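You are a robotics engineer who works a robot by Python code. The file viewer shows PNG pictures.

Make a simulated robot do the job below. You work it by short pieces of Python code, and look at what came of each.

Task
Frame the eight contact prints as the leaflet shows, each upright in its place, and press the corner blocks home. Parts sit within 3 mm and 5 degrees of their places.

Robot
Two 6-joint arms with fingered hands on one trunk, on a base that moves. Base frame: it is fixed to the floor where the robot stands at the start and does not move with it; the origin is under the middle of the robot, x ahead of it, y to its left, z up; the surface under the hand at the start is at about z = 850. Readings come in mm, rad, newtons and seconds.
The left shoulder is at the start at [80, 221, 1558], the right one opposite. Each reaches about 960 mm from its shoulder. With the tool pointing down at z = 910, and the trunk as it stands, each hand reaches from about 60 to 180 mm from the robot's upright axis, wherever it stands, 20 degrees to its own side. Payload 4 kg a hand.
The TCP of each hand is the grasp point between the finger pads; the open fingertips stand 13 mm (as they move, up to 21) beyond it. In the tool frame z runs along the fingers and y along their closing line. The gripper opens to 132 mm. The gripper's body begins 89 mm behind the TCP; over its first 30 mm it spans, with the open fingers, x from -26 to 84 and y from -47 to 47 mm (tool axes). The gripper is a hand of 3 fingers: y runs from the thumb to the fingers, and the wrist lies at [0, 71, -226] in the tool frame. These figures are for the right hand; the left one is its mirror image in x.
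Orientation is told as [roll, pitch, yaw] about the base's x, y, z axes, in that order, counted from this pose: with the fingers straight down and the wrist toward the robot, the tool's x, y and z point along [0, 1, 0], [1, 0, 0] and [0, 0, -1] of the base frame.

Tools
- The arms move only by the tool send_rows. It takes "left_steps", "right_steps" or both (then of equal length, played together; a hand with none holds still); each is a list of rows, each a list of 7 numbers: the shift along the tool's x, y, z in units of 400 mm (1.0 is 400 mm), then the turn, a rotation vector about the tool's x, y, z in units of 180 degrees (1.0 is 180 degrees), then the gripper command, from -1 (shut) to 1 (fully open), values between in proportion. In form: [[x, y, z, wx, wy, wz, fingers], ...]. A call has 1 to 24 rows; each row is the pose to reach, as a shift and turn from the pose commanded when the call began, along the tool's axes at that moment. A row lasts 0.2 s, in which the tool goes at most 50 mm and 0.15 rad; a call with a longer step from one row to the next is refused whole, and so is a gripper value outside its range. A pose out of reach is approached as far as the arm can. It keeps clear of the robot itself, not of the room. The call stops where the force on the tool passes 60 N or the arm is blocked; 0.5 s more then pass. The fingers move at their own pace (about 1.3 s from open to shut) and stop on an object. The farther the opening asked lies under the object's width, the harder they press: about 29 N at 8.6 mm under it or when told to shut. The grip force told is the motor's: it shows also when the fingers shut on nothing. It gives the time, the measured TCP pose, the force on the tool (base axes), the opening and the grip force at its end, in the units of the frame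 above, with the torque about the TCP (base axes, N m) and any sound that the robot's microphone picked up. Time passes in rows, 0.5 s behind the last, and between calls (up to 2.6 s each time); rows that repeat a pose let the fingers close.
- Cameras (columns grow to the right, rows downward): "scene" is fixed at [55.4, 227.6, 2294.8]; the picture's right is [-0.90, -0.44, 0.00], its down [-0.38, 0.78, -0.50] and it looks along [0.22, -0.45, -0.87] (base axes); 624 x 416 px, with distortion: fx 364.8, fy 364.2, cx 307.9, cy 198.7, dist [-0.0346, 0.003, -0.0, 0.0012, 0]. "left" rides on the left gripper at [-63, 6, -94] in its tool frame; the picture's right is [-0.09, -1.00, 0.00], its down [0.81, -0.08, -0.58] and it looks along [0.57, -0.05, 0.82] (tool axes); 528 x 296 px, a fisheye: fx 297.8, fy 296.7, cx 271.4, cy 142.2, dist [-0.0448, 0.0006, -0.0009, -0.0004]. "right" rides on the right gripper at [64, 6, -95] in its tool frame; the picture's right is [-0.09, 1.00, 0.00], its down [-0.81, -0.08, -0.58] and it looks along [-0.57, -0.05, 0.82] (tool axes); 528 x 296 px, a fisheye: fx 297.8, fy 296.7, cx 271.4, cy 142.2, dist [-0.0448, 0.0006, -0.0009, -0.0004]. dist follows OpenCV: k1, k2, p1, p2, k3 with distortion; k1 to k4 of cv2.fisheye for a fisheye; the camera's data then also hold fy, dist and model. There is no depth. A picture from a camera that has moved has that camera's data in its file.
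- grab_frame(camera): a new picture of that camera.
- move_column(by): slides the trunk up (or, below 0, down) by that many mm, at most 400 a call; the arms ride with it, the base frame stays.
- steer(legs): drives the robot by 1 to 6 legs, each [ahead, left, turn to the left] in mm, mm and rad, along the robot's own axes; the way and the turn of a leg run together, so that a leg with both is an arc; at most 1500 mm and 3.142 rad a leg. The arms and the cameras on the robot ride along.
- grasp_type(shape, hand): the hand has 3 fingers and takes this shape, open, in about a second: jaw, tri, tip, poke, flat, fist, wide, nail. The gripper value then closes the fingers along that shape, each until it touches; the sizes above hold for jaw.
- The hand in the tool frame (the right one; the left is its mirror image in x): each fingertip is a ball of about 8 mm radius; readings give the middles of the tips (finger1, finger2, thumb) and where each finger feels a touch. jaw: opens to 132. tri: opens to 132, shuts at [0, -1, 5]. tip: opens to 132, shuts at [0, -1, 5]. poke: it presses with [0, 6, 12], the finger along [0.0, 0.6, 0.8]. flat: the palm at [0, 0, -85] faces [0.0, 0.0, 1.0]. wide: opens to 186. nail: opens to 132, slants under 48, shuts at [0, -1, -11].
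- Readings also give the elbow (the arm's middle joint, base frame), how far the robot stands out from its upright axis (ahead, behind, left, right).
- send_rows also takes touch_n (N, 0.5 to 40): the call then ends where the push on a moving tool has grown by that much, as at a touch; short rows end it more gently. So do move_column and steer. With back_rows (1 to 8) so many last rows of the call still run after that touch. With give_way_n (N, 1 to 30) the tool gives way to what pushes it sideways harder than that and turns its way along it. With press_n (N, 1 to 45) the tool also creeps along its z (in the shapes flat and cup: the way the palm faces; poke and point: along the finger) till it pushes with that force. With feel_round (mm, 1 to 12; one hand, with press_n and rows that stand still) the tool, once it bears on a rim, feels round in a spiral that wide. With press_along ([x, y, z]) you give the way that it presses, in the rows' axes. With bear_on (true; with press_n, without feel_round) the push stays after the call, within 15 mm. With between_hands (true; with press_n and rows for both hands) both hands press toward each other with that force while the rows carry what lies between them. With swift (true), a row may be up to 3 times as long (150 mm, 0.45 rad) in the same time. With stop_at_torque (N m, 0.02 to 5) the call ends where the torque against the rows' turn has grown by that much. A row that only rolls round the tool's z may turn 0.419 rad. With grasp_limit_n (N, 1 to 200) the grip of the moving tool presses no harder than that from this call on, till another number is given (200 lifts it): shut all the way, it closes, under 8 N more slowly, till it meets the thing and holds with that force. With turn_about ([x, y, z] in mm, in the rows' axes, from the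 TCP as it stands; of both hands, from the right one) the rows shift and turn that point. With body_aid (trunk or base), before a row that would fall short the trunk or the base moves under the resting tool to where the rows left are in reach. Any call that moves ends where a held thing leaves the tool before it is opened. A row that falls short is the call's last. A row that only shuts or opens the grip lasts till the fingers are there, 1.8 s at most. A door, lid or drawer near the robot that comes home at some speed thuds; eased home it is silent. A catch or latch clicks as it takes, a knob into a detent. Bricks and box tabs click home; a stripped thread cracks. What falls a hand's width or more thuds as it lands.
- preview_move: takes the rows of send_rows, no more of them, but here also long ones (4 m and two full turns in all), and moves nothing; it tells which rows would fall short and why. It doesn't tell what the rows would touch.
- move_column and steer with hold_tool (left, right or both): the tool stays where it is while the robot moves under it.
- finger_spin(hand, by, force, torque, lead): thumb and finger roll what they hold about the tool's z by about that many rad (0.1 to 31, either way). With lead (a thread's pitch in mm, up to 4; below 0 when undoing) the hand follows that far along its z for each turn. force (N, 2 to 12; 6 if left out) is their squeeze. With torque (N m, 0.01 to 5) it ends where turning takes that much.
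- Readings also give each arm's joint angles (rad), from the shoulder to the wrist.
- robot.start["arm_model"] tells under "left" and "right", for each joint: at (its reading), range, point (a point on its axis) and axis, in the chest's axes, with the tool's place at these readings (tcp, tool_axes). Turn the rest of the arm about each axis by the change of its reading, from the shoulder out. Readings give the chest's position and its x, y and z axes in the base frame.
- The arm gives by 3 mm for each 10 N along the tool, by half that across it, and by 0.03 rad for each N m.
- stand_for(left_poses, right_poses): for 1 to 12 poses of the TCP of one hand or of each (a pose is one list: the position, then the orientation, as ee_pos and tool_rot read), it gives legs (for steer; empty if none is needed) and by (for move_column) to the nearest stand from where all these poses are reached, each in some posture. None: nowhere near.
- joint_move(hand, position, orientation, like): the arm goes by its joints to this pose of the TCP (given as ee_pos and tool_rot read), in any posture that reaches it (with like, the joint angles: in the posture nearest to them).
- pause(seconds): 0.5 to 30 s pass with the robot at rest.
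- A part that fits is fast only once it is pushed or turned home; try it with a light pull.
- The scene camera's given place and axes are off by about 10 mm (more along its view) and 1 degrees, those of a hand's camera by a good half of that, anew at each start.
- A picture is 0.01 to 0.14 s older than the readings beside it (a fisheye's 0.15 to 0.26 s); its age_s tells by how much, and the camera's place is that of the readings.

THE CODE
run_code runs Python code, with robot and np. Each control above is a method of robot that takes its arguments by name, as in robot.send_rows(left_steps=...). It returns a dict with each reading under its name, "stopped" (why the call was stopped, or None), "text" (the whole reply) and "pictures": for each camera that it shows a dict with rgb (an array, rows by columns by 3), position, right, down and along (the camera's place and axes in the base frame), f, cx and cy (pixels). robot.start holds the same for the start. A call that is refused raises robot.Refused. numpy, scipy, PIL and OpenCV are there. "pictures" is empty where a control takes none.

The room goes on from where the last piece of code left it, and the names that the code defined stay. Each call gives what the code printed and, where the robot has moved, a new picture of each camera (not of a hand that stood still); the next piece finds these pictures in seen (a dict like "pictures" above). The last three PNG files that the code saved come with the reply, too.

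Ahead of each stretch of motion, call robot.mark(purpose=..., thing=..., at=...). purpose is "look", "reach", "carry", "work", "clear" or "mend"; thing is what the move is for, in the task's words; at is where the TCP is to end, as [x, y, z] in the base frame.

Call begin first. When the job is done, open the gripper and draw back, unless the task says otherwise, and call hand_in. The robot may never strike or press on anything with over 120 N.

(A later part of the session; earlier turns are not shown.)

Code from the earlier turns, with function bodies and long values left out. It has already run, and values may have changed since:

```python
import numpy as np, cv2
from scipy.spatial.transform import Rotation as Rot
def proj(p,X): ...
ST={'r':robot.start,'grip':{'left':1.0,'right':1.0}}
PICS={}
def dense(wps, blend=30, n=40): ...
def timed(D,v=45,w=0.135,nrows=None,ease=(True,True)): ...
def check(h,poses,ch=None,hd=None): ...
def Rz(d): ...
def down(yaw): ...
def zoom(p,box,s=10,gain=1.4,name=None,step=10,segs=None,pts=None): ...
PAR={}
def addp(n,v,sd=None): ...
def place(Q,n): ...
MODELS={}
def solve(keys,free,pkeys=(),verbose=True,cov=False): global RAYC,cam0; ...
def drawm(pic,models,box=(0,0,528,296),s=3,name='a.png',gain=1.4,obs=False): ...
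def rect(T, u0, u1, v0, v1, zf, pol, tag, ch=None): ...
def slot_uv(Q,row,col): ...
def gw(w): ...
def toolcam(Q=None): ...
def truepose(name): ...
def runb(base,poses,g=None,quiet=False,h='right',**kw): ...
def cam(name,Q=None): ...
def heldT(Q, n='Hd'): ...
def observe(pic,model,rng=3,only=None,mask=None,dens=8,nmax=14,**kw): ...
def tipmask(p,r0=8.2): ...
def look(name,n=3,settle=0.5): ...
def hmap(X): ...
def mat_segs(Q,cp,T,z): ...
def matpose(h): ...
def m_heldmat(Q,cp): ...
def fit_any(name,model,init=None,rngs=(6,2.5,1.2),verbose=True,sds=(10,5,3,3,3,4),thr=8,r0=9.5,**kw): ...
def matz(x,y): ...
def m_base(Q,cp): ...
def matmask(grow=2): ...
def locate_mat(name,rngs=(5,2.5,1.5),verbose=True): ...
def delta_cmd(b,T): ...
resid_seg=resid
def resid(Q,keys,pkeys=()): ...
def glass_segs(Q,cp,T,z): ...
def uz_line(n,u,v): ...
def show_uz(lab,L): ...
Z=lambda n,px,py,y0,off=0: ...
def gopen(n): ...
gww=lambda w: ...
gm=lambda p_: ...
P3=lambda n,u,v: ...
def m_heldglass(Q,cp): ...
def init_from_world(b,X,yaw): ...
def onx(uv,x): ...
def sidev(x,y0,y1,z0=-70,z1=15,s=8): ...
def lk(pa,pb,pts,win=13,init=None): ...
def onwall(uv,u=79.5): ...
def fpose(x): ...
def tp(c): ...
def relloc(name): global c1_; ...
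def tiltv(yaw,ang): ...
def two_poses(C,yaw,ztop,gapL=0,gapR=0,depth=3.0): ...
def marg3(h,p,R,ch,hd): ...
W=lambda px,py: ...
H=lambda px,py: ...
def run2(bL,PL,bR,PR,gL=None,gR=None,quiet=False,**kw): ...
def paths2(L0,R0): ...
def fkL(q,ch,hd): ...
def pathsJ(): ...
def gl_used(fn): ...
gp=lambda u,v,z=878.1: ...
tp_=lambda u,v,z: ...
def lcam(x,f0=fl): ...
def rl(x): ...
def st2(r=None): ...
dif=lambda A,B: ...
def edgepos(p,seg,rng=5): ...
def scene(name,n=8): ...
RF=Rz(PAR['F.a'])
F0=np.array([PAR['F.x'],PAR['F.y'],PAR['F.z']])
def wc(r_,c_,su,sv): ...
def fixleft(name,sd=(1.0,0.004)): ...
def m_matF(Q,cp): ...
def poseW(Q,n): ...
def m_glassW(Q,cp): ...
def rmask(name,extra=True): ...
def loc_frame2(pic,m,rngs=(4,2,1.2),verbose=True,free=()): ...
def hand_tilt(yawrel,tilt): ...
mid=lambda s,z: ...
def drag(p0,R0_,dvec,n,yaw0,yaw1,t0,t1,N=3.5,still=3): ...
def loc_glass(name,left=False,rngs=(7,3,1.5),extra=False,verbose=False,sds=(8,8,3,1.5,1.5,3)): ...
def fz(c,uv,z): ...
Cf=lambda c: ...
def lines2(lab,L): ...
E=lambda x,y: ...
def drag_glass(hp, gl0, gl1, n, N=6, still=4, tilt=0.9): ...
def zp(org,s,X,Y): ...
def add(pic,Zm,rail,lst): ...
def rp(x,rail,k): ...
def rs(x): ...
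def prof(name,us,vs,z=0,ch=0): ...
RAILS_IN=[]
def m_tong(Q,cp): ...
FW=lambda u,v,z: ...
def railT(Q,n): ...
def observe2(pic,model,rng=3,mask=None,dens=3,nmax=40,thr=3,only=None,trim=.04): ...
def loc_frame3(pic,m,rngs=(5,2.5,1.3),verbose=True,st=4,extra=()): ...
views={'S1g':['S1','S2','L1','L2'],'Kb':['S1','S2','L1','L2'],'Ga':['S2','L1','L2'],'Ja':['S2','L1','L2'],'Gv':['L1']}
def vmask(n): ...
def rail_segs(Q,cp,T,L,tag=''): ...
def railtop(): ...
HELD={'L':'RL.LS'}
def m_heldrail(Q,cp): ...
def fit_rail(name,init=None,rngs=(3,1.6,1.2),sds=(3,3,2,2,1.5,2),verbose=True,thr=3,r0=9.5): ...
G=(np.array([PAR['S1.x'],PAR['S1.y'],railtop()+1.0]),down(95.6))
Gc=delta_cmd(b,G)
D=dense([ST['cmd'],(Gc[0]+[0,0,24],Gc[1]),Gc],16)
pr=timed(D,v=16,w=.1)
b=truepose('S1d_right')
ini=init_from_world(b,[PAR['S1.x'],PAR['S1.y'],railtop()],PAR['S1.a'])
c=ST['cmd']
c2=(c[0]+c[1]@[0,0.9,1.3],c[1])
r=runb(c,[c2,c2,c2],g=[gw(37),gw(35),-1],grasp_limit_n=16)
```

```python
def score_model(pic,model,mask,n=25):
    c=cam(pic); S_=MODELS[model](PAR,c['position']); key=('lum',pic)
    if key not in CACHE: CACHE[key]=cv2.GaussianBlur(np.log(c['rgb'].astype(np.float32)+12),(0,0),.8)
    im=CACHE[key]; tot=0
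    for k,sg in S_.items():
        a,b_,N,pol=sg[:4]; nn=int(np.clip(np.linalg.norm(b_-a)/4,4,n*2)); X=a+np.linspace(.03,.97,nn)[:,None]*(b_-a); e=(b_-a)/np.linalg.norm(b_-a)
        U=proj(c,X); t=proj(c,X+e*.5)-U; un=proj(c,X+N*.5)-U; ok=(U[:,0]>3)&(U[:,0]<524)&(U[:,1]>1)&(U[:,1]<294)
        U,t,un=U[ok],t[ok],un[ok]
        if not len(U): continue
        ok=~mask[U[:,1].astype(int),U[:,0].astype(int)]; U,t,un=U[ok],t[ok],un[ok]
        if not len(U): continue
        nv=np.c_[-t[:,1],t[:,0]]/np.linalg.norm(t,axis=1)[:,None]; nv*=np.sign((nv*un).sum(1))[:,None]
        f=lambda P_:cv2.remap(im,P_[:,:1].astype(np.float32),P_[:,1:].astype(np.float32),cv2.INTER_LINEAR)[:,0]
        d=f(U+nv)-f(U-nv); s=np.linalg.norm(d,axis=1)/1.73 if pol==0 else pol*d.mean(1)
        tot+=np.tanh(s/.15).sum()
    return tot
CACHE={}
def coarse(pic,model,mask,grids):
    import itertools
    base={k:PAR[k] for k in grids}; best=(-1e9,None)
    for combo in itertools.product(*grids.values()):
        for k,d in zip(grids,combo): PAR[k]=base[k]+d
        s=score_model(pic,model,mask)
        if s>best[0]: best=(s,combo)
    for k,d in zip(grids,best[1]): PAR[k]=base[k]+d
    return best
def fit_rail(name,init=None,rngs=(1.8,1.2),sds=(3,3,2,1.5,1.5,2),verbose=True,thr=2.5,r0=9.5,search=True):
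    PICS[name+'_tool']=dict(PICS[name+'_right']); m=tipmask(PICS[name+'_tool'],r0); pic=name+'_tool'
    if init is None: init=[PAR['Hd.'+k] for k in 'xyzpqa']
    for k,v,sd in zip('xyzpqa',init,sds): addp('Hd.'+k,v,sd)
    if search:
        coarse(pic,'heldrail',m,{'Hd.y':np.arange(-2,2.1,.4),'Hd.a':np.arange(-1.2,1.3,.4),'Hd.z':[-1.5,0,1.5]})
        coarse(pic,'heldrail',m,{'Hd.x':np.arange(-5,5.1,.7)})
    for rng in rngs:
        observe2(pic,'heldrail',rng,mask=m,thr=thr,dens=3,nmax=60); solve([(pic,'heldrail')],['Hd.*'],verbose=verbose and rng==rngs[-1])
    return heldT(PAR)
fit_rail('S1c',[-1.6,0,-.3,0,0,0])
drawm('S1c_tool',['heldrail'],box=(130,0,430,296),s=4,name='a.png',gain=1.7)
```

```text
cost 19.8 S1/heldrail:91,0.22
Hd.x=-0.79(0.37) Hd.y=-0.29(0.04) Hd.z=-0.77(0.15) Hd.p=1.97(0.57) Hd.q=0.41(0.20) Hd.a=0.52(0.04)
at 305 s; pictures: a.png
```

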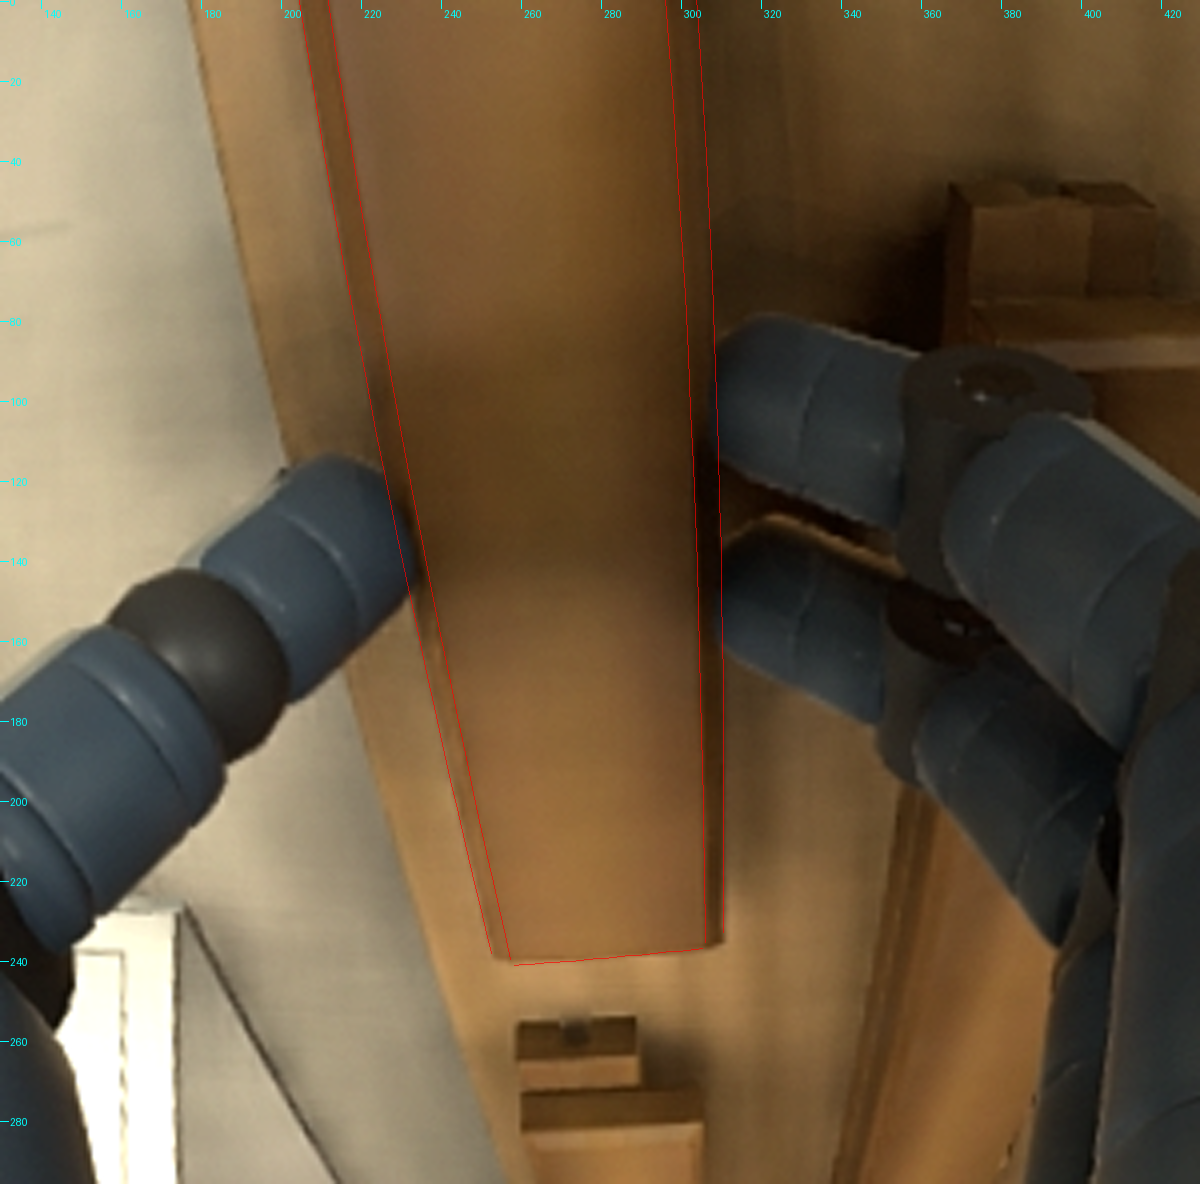

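```python
def rail_target(u,v,h,yaw,tilt=0):
    # tool pose that puts the held rail's bottom centre at frame (u,v,h); the end away from the camera is lower by tilt
    o_,Rm=heldT(PAR); Rf=Rz(PAR['F.a']); h2=PAR['RL.hs']+PAR['RL.cz']; Rr=Rf@Rz(yaw); R=Rr@Rm.T
    ax=np.cross([0,0,1.],-R[:,0]); Tl=Rot.from_rotvec(ax/np.linalg.norm(ax)*np.radians(tilt)).as_matrix(); R=Tl@R
    top=F0+Rf@np.array([u,v,h],float)+Tl@[0,0,h2]
    return top-R@o_,R
def rail_state(b,pr=True):
    o_,Rm=heldT(PAR); h2=PAR['RL.hs']+PAR['RL.cz']; L=PAR[HELD['L']]; Wp=lambda a,w,z:RF.T@(b[0]+b[1]@(o_+Rm@[a,w,z-h2])-F0)
    s=1 if (Rm@[1,0,0])[0]<0 else -1
    far,near,cen_=Wp(s*L,0,0),Wp(-s*L,0,0),Wp(0,0,0); Rr=RF.T@b[1]@Rm
    if pr: print('far end',far.round(1),'near end',near.round(1),'centre',cen_.round(1),'roll %.1f'%np.degrees(np.arcsin(Rr[2,1])))
    return far,near,cen_
fit_rail('S1c',[-1.,-.3,-.7,0,0.2,0.5],sds=(3,3,2,.25,.5,2),search=False)
b=truepose('S1c_right'); print(b[0])
T=rail_target(0,145,17,180,2.0); Tc=delta_cmd(b,T); c=ST['cmd']
robot.mark(purpose='carry',thing='short rail',at=[float(x) for x in rail_target(0,145,3.5,180)[0]])
D=dense([c,(c[0]+[0,0,42],c[1]),(np.array([Tc[0][0]+10,Tc[0][1]+12,c[0][2]+44]),Tc[1]),Tc],20)
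pr=timed(D,v=22,w=.1); print(len(pr),check('right',pr)[0].min())
r=runb(c,pr); ST['cmd']=Tc
def meas_rail(name,search=False,draw=True,fr=(5,2.5,1.3),roll=0):
    pk=look(name); pic=name+'_right'
    ini=[PAR['Hd.'+k] for k in 'xyzpqa']; ini[3]=roll
    fit_rail(name,ini,sds=(2,1,.7,.25,1,1),search=search)
    m=rmask(name,False)|railmask(); b=loc_frame3(pic,m,rngs=fr); st=rail_state(b)
    if draw:
        drawm(pic,['matF','tong','post','base'],name='a.png'); drawm(name+'_tool',['heldrail'],box=(130,0,430,296),s=3,name='b.png')
    return b,st
def railmask(grow=3):
    o_,Rm=heldT(PAR); c=toolcam(); h2=PAR['RL.hs']+PAR['RL.cz']; L=PAR[HELD['L']]; W=PAR['RL.W']; m=np.zeros((296,528),np.uint8); A=np.linspace(-L,L,60)
    for a0,a1 in zip(A[:-1],A[1:]):
        top=0 if abs(a0+a1)/2<L-9 else -11
        X=np.array([o_+Rm@[a,w,z] for a in(a0,a1) for w in(-W,W) for z in(-h2,top)]); uv=proj(c,X)
        if (uv>-2000).all() and (X[:,0]<75).all(): cv2.fillConvexPoly(m,cv2.convexHull(uv.round().astype(np.int32)),1)
    return cv2.dilate(m,np.ones((2*grow+1,)*2,np.uint8))>0
b,st=meas_rail('S1h')
```

```text
cost 21.5 S1/heldrail:88,0.27
Hd.x=-0.41(0.35) Hd.y=-0.37(0.03) Hd.z=-1.04(0.14) Hd.p=0.25(0.23) Hd.q=0.46(0.19) Hd.a=0.54(0.04)
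[784.43 -70.25 879.22]
10 0.1378874295723309
t 307.1 stop: None | pos [753.0, -187.9, 897.5] rpy [ 1.4 -0.2 95.2] F [0.8, -0.5, -0.9] T [-0.02, -0.01, -0.01] w 27.4 gf 16.2
    right_touch: [[12.0, 16.1, 4.8], [-11.5, 16.0, 5.4], [0.4, -15.0, 4.8]]
    right joints allow a turn about the tool's z of: [0.349, -1.222]
cost 23.5 S1/heldrail:98,0.23
Hd.x=-0.01(0.33) Hd.y=0.08(0.02) Hd.z=-1.36(0.11) Hd.p=0.36(0.23) Hd.q=-0.23(0.17) Hd.a=0.45(0.03)
cost 15.8 S1h/matF:66,0.15 S1h/post:3,0.13 S1h/base:11,0.14 S1h/tong:15,0.28

true-reading [-1.8  1.3  1.4]
far end [ 76.7 147.7  14.4] near end [-79.4 146.2  17.3] centre [ -1.4 146.9  15.8] roll 0.0
at 308 s; pictures: scene, right, a.png, b.png
```

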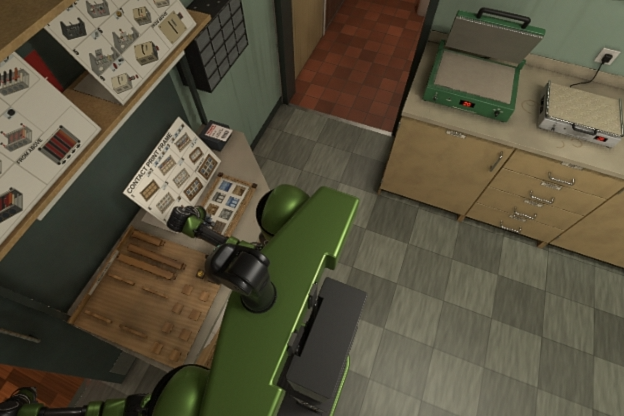

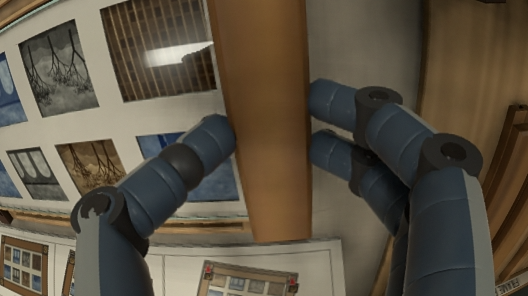

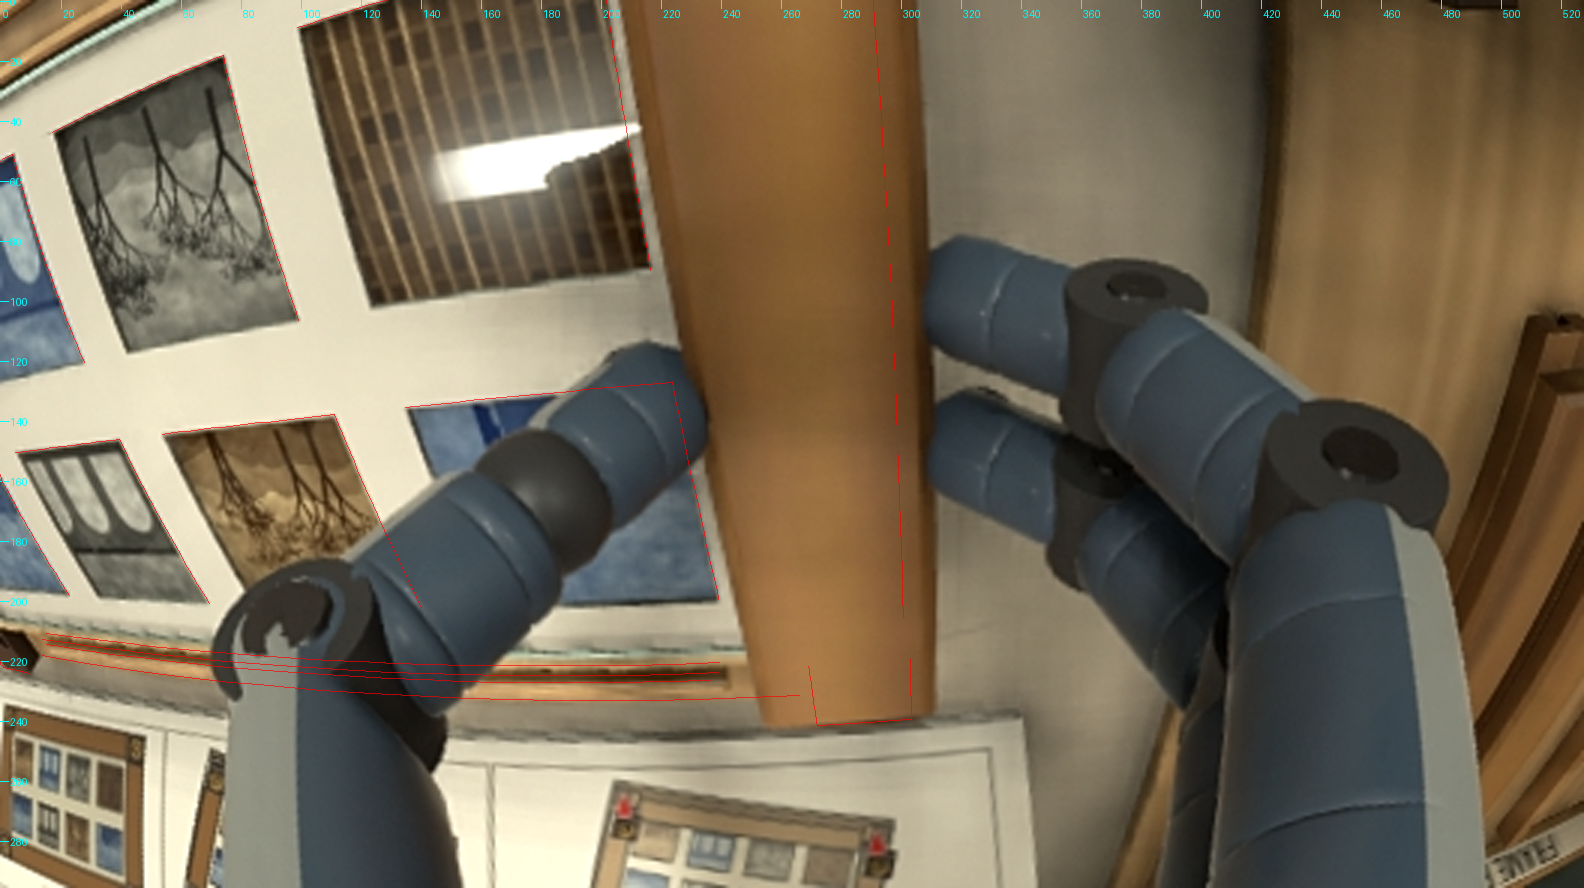

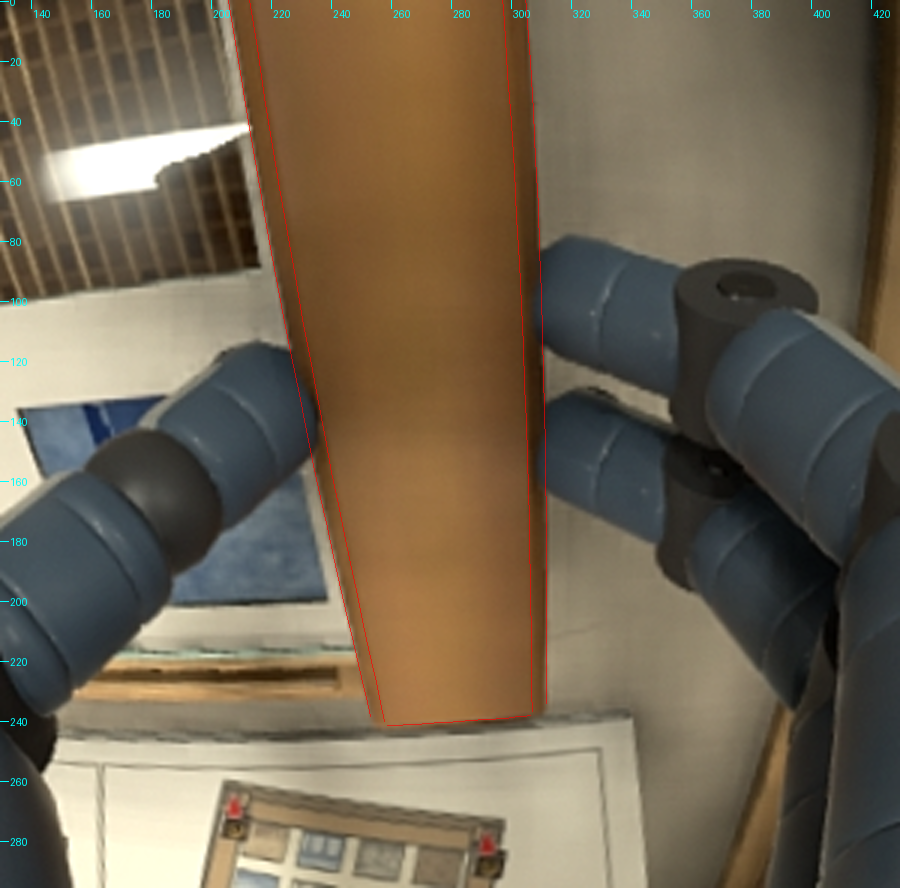

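```python
T=rail_target(-1.6,145,7.8,180,2.0); Tc=delta_cmd(b,T); c=ST['cmd']
D=dense([c,(Tc[0]+[0,0,5],Tc[1]),Tc],3); pr=timed(D,v=4,w=.05)
r=runb(c,pr+[Tc]); ST['cmd']=Tc
b,st=meas_rail('S1l',fr=(2.5,1.3)); print(ST['r']['right_contact_force'],ST['r']['right_wrist_torque'])
```

```text
t 309.3 stop: None | pos [751.9, -190.6, 890.9] rpy [ 2.6 -0.2 94.2] F [0.3, 0.6, -0.4] T [0.02, -0.01, 0.06] w 27.5 gf 16.3
    right_touch: [[11.0, 15.6, 4.8], [-11.4, 16.2, 4.5], [0.1, -15.0, 3.5]]
    right joints allow a turn about the tool's z of: [0.349, -1.222]
cost 39.8 S1/heldrail:108,0.26
Hd.x=-0.42(0.33) Hd.y=-0.04(0.02) Hd.z=-1.31(0.11) Hd.p=0.52(0.23) Hd.q=-0.73(0.17) Hd.a=0.00(0.03)
cost 12.9 S1l/matF:61,0.18 S1l/post:9,0.17 S1l/base:13,0.14 S1l/tong:14,0.14

true-reading [-1.5  1.9 -0.6]
far end [ 76.1 144.7   5.2] near end [-80.  144.5   9.7] centre [ -2.  144.6   7.4] roll 0.1
[0.3, 0.1, -1.2] [0.03, -0.02, 0.01]
at 310 s; pictures: scene, right, a.png, b.png
```

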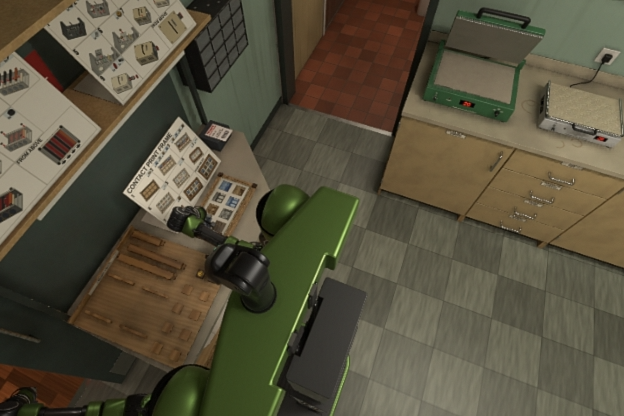

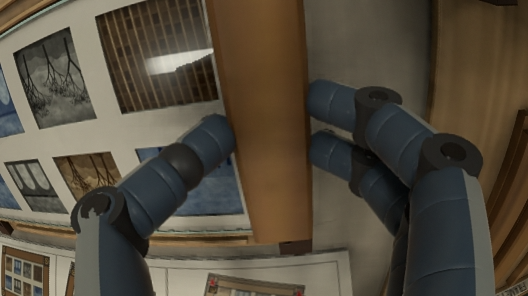

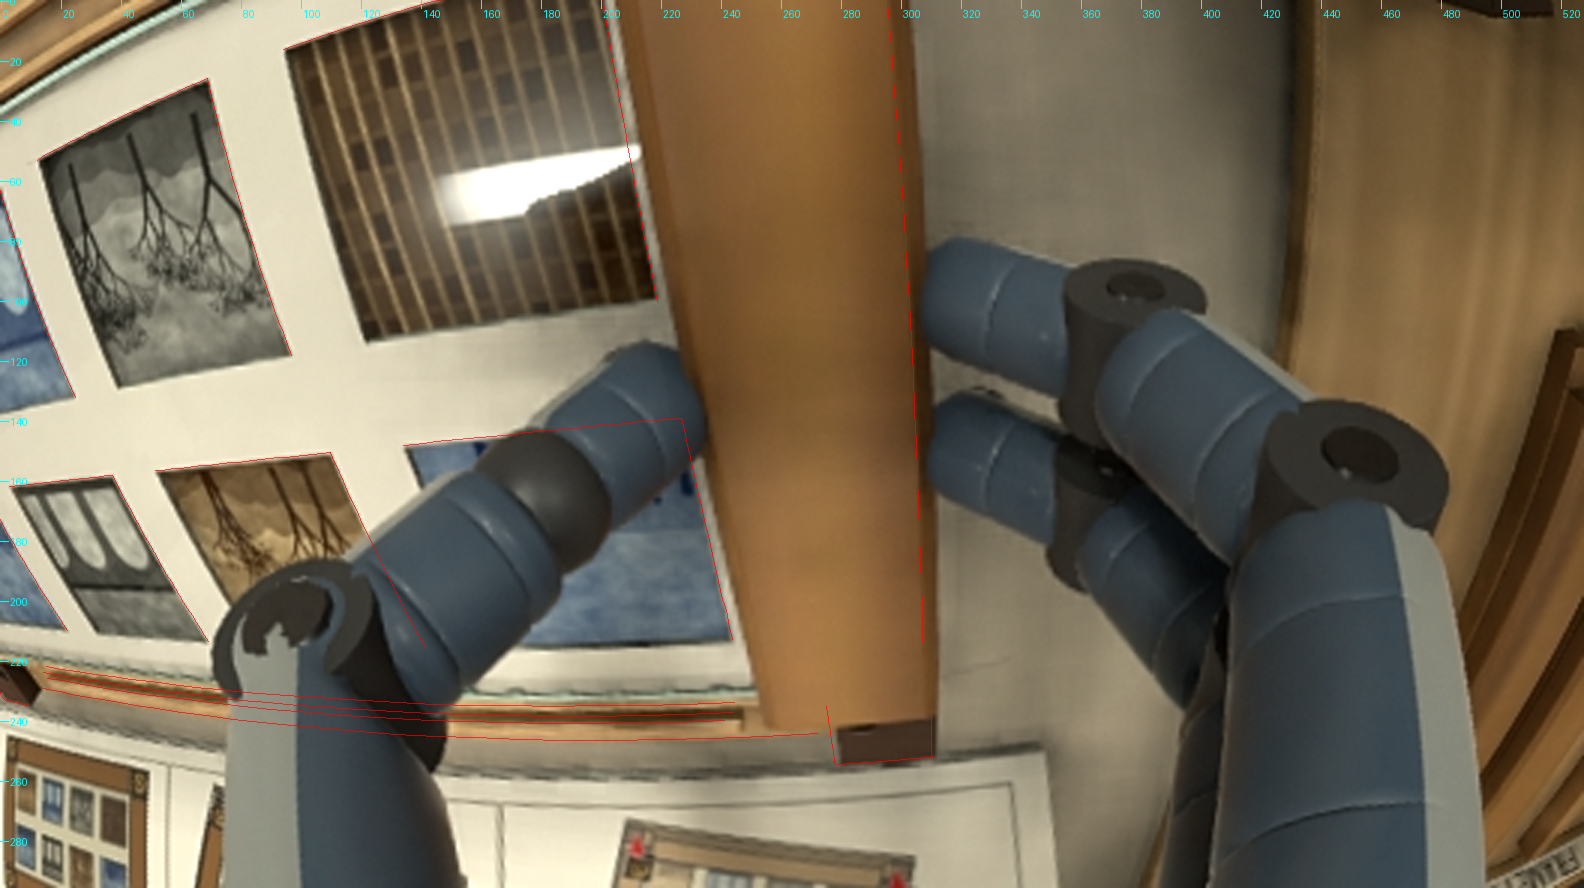

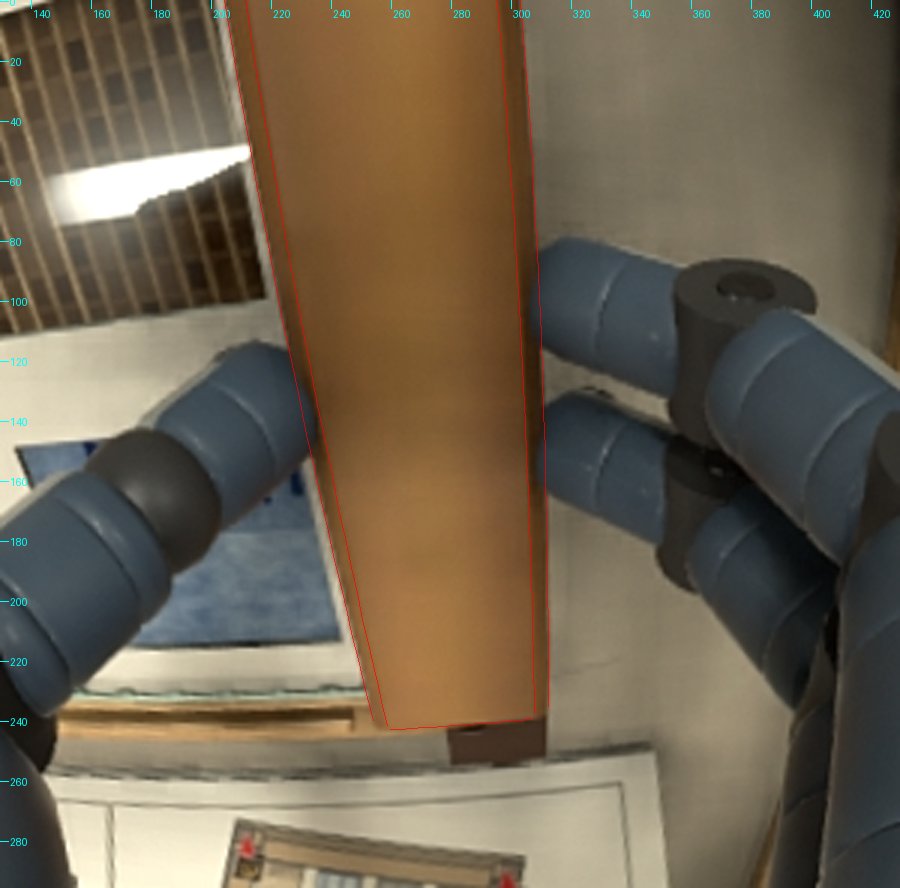

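```python
c=ST['cmd']; eu=RF@[1,0,0]; ev=RF@[0,1,0]
P1=[(c[0]+eu*d+ev*.3,c[1]) for d in (1.2,2.3,3.2,3.2,3.2,3.2)]
r=runb(c,P1); ST['cmd']=P1[-1]
b,st=meas_rail('S1p',fr=(2.5,1.3),draw=False); print(ST['r']['right_contact_force'],ST['r']['right_wrist_torque'])
```

```text
t 311.3 stop: None | pos [755.0, -189.8, 890.9] rpy [ 2.5 -0.2 94.3] F [-0.6, 1.3, 0.1] T [-0.02, -0.01, 0.04] w 27.5 gf 16.1
    right_touch: [[12.5, 16.0, 5.3], [-11.9, 16.9, 4.6], [-0.3, -14.8, 3.1]]
    right joints allow a turn about the tool's z of: [0.349, -1.222]
cost 36.2 S1/heldrail:109,0.27
Hd.x=-0.30(0.33) Hd.y=-0.16(0.02) Hd.z=-1.21(0.11) Hd.p=0.38(0.22) Hd.q=-0.32(0.17) Hd.a=0.15(0.03)
cost 14.3 S1p/matF:49,0.15 S1p/post:7,0.08 S1p/base:13,0.12 S1p/tong:15,0.15

true-reading [-2.5  2.3  1.6]
far end [ 77.7 145.7   6.3] near end [-78.4 145.5  12.2] centre [ -0.4 145.6   9.3] roll -0.1
[-0.2, 0.7, 0.2] [0.0, 0.02, 0.02]
at 312 s; pictures: scene
```

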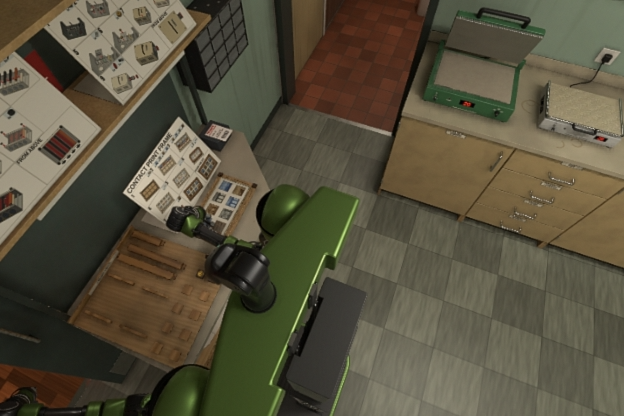

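```python
for n in ('S1h','S1l','S1p'):
    print(n,[round(PAR[n+'_right.'+k],4) for k in('tx','ty','tz','rx','ry','rz')],PICS[n+'_right']['tcp'])
drawm('S1p_right',['matF','tong','post','base'],box=(100,100,340,270),s=6,name='a.png')
zoom(PICS['S1l_right'],(220,205,330,270),s=12,gain=1.6,name='b.png')
zoom(PICS['S1p_right'],(220,205,330,270),s=12,gain=1.6,name='c.png')
resid_seg('S1p_right','matF'); resid_seg('S1l_right','matF')
```

```text
S1h [np.float64(-1.9592), np.float64(0.7193), np.float64(1.6079), np.float64(0.005), np.float64(-0.0008), np.float64(0.0026)] [ 753.  -187.8  897.5]
S1l [np.float64(-1.0481), np.float64(1.2688), np.float64(0.1858), np.float64(0.0041), np.float64(-0.0018), np.float64(0.0025)] [ 752.  -190.6  891.1]
S1p [np.float64(-2.9332), np.float64(2.2214), np.float64(1.4977), np.float64(0.0049), np.float64(-0.0), np.float64(0.0058)] [ 754.9 -189.8  890.8]
at 312 s; pictures: a.png, b.png, c.png
```

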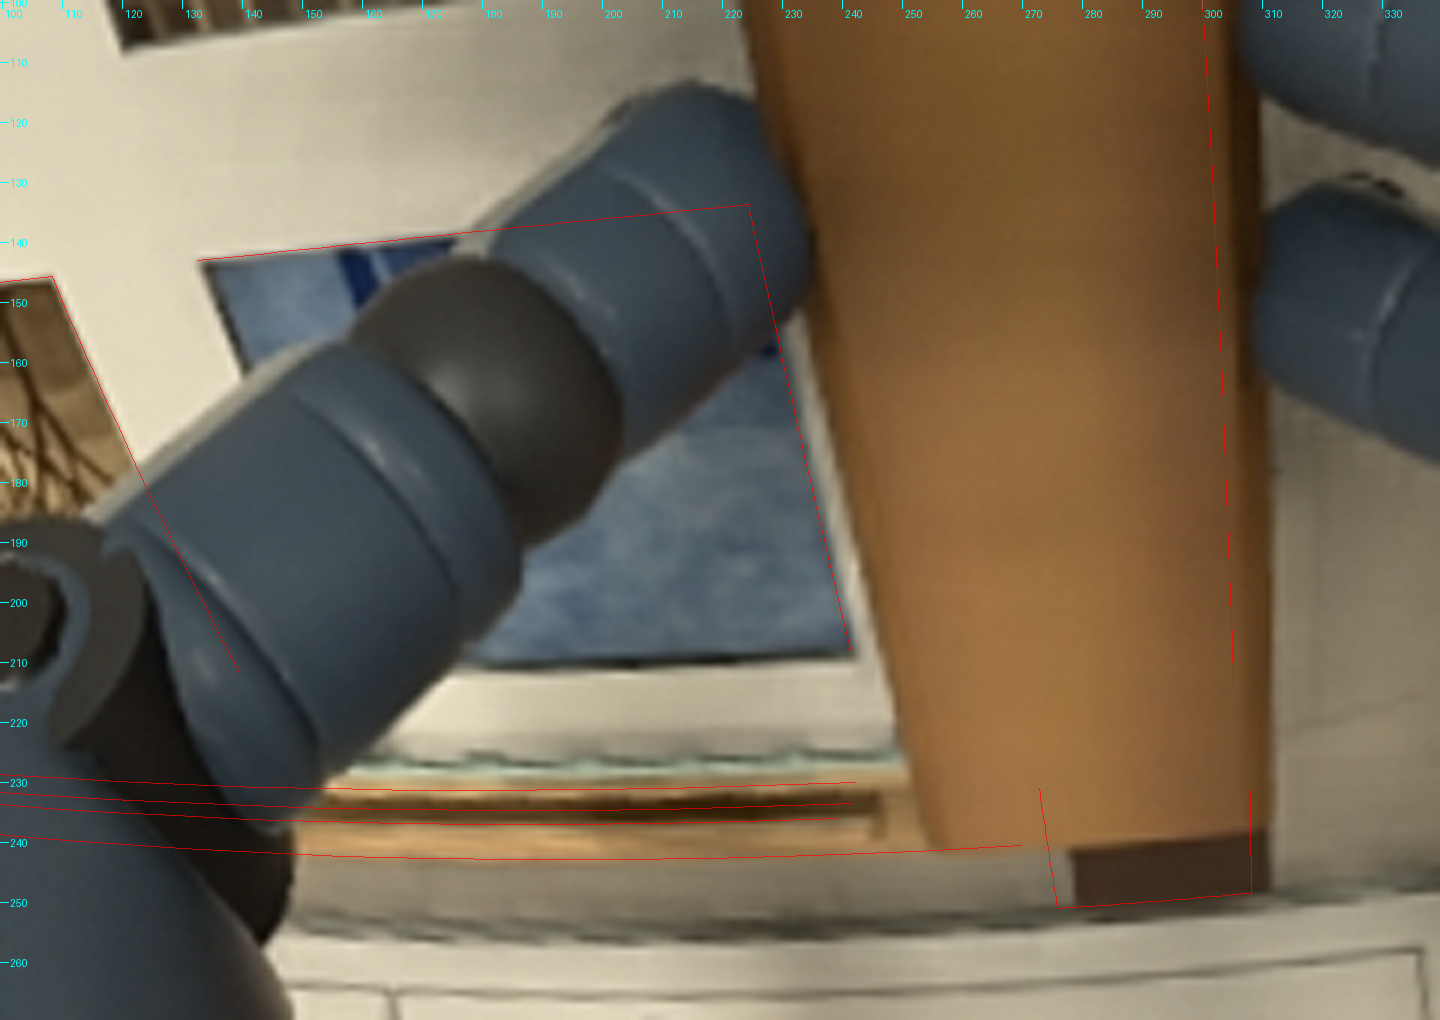

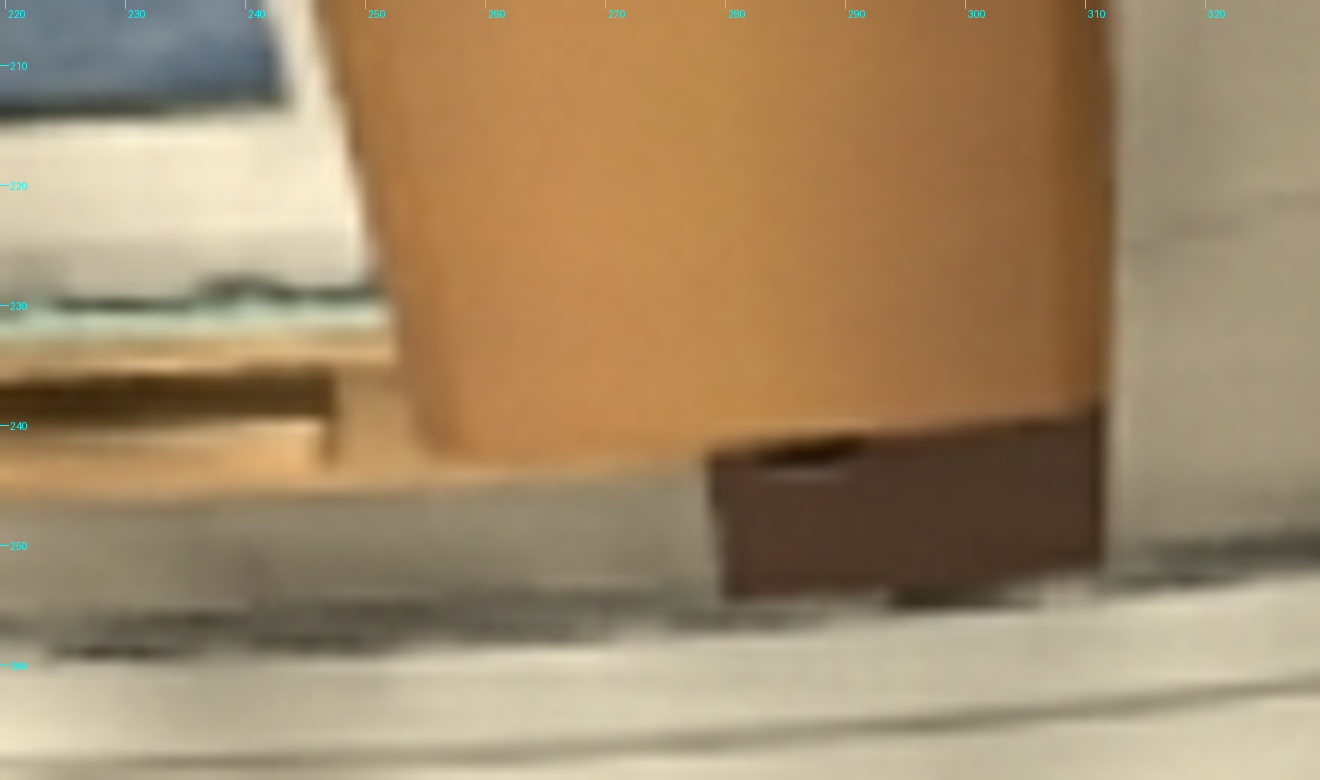

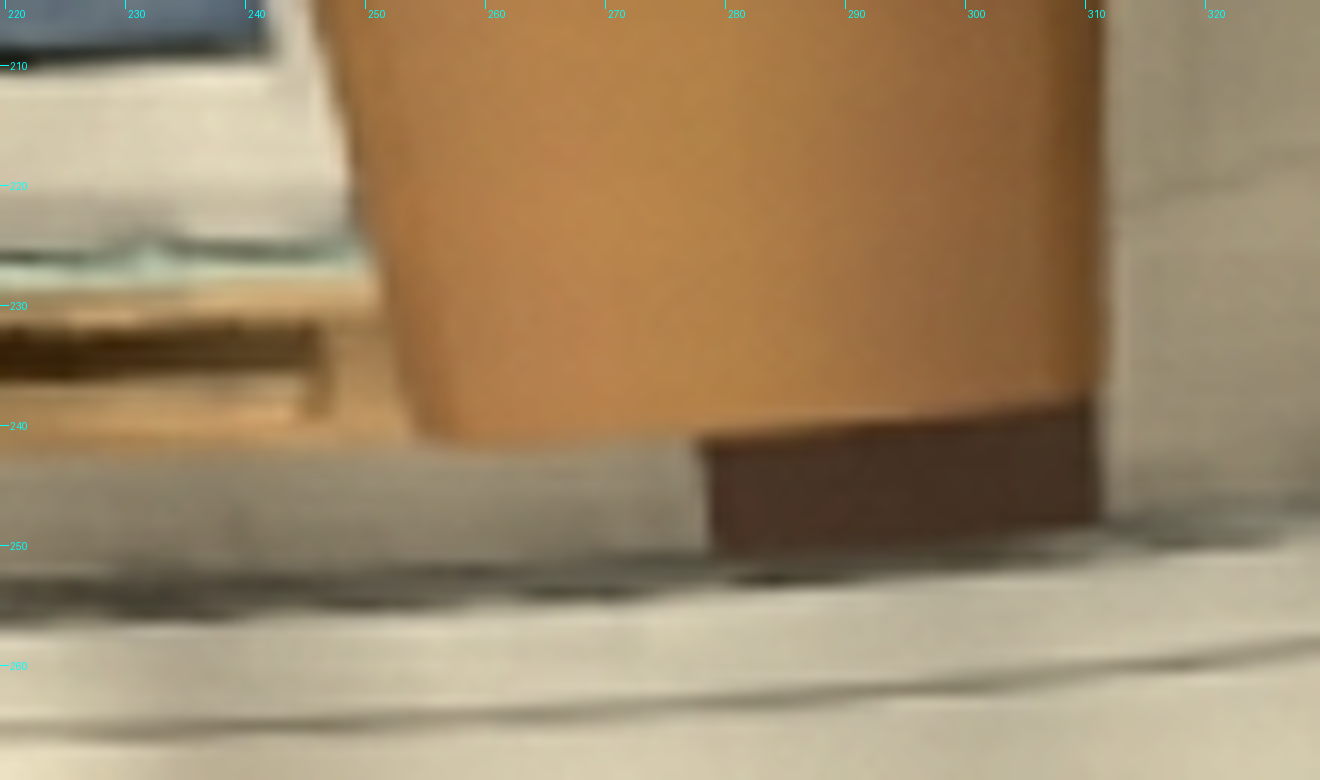

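```python
def m_matF2(Q,cp):
    TF=place(Q,'F'); Rk=Rz(Q['MF.a']); T=lambda u,v,z:TF(*(Rk@np.array([u,v,0])+[Q['MF.u'],Q['MF.v'],z])); z=Q['F.z']+Q['MF.z']; w=Q['M.w']; o={}
    for r_ in range(2):
        for c_ in range(4):
            u,v=slot_uv(Q,r_,c_); u*=Q['MF.su']; v*=Q['MF.sv']
            o.update(rect(T,u-w,u+w,v-w,v+w,lambda m,N: z+(0 if (cp-m)@N>0 else Q['MF.dz']),1,'w%d%d'%(r_,c_),(0,0,1)))
    return o
addp('MF.dz',0,.5); addp('MF.su',1,.004); addp('MF.sv',1,.004); MODELS['matF']=m_matF2
def m_posts2(Q,cp):
    T=place(Q,'F'); o={}; z=Q['F.z']
    for su in (1,-1):
        for sv in (1,-1):
            us=sorted([su*(Q['F.hu']-Q['F.pi']),su*(Q['F.hu']+Q['F.po'])]); vs=sorted([sv*(Q['F.hv']-Q['F.pi']),sv*(Q['F.hv']+Q['F.po'])])
            o.update(rect(T,*us,*vs,lambda m,N: Q['F.zp'] if (cp-m)@N<0 else None,1,'q%d%d'%(su,sv)))
            for k,sg in rect(T,*us,*vs,lambda m,N: z if (cp-m)@N>25 else None,1,'r%d%d'%(su,sv)).items():
                Nf=RF.T@sg[2]; mid_=(sg[0]+sg[1])/2
                if Nf[0]*su+Nf[1]*sv<0:
                    side=('far' if su>0 else 'near') if abs(Nf[1])>.5 else ('left' if sv>0 else 'right')
                    if side in RAILS_IN: continue
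                    a,b_=sg[0],sg[1]
                    if np.linalg.norm((a-F0)[:2])>np.linalg.norm((b_-F0)[:2]): a,b_=b_,a
                    o[k]=(a+(b_-a)*.3,b_)+tuple(sg[2:])
    return o
MODELS['post']=m_posts2
MASKS={n:rmask(n,n=='Ja') for n in ['Jb','Jc','Jd','Ka','Ja','S1g']}
rm_=railmask()
for n in ('S1h','S1l','S1p'): MASKS[n]=rmask(n,False)|rm_
for k in ('MF.z','MF.u','MF.v','MF.a','R.ou','R.ov','F.zp','F.po','F.pi','M.w'): addp(k,PAR[k],1.5 if k!='MF.a' else .5)
for k in 'xyz': addp('S1g_right.t'+k,0,3 if k!='z' else 1.5)
for rng in (3.5,2,1.3):
    keys=[]
    for n,m in MASKS.items():
        pic=n+'_right'
        observe(pic,'matF',min(rng,2),mask=m,thr=8,dens=5,trim=.08);observe(pic,'post',rng,mask=m,thr=8,dens=2);observe(pic,'base',rng,mask=m,thr=6,dens=6,nmax=50,only=lambda s:s.startswith('b'));observe(pic,'tong',min(rng,2),mask=m,thr=6,dens=5,nmax=50,trim=.02)
        keys+=[(pic,x) for x in('matF','post','base','tong')]
    solve(keys,[n+'_right.*' for n in MASKS]+['T.*','MF.*','R.ou','R.ov','F.zp','F.pi','F.po','M.w'],verbose=rng==1.3)
for n in MASKS: print(n,(truepose(n+'_right')[0]-PICS[n+'_right']['tcp']).round(1),[round(float(PAR[n+'_right.r'+k]),4) for k in 'xyz'])
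rail_state(truepose('S1l_right')); rail_state(truepose('S1p_right'))
drawm('S1p_right',['matF','tong','post','base'],box=(100,100,340,270),s=6,name='a.png')
```

```text
cost 305.6 Jb/matF:150,0.14 Jb/post:46,0.24 Jb/base:24,0.14 Jb/tong:23,0.15 Jc/matF:136,0.15 Jc/post:26,0.29 Jc/base:22,0.34 Jc/tong:19,0.09 Jd/matF:190,0.14 Jd/post:15,0.13 Jd/base:49,0.17 Jd/tong:44,0.17 Ka/matF:184,0.17 Ka/post:34,0.25 Ka/base:81,0.15 Ka/tong:141,0.18 Ja/matF:129,0.13 Ja/post:25,0.11 Ja/base:31,0.25 Ja/tong:27,0.32 S1g/matF:125,0.14 S1g/base:24,0.02 S1g/tong:85,0.14 S1h/matF:142,0.15 S1h/post:13,0.41 S1h/base:11,0.15 S1h/tong:15,0.27 S1l/matF:132,0.15 S1l/post:21,0.26 S1l/base:13,0.20 S1l/tong:14,0.17 S1p/matF:131,0.16 S1p/post:17,0.31 S1p/base:13,0.31 S1p/tong:15,0.28
F.zp=873.70(0.12) F.pi=6.17(0.19) F.po=14.24(0.23) M.w=24.91(0.04) R.ou=97.37(0.22) R.ov=159.05(0.21) MF.u=-0.05(0.12) MF.v=-0.54(0.06) MF.a=0.14(0.02) MF.z=5.93(0.09) T.u=89.11(0.22) T.v=150.73(0.21) T.w=2.90(0.08) T.s=3.77(0.05) MF.dz=-0.11(0.05) MF.su=1.00(0.00) MF.sv=1.00(0.00)
Jb [-0.7  0.8  1. ] [0.0017, 0.0026, -0.001]
Jc [-0.4  0.4  0.3] [-0.0001, 0.0038, -0.0025]
Jd [-0.   1.  -0.2] [-0.0005, 0.0025, -0.0037]
Ka [-1.3  1.8  0. ] [0.0004, 0.0038, 0.001]
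Ja [-1.   0.3  0.3] [0.0008, 0.0041, -0.0009]
S1g [-2.3  1.2  0.1] [0.0022, 0.0011, 0.0011]
S1h [-2.2  1.3  0.9] [0.0023, 0.0011, 0.0008]
S1l [-1.9  1.8 -1. ] [0.0019, 0.0002, 0.0008]
S1p [-2.2  1.6  0.4] [0.0009, 0.0, 0.002]
far end [ 75.3 144.2   3.9] near end [-80.8 144.7  10. ] centre [ -2.7 144.5   6.9] roll 0.1
far end [ 78.  144.6   5. ] near end [-78.1 145.1  11. ] centre [ -0.  144.8   8. ] roll 0.1
at 312 s; pictures: a.png
```

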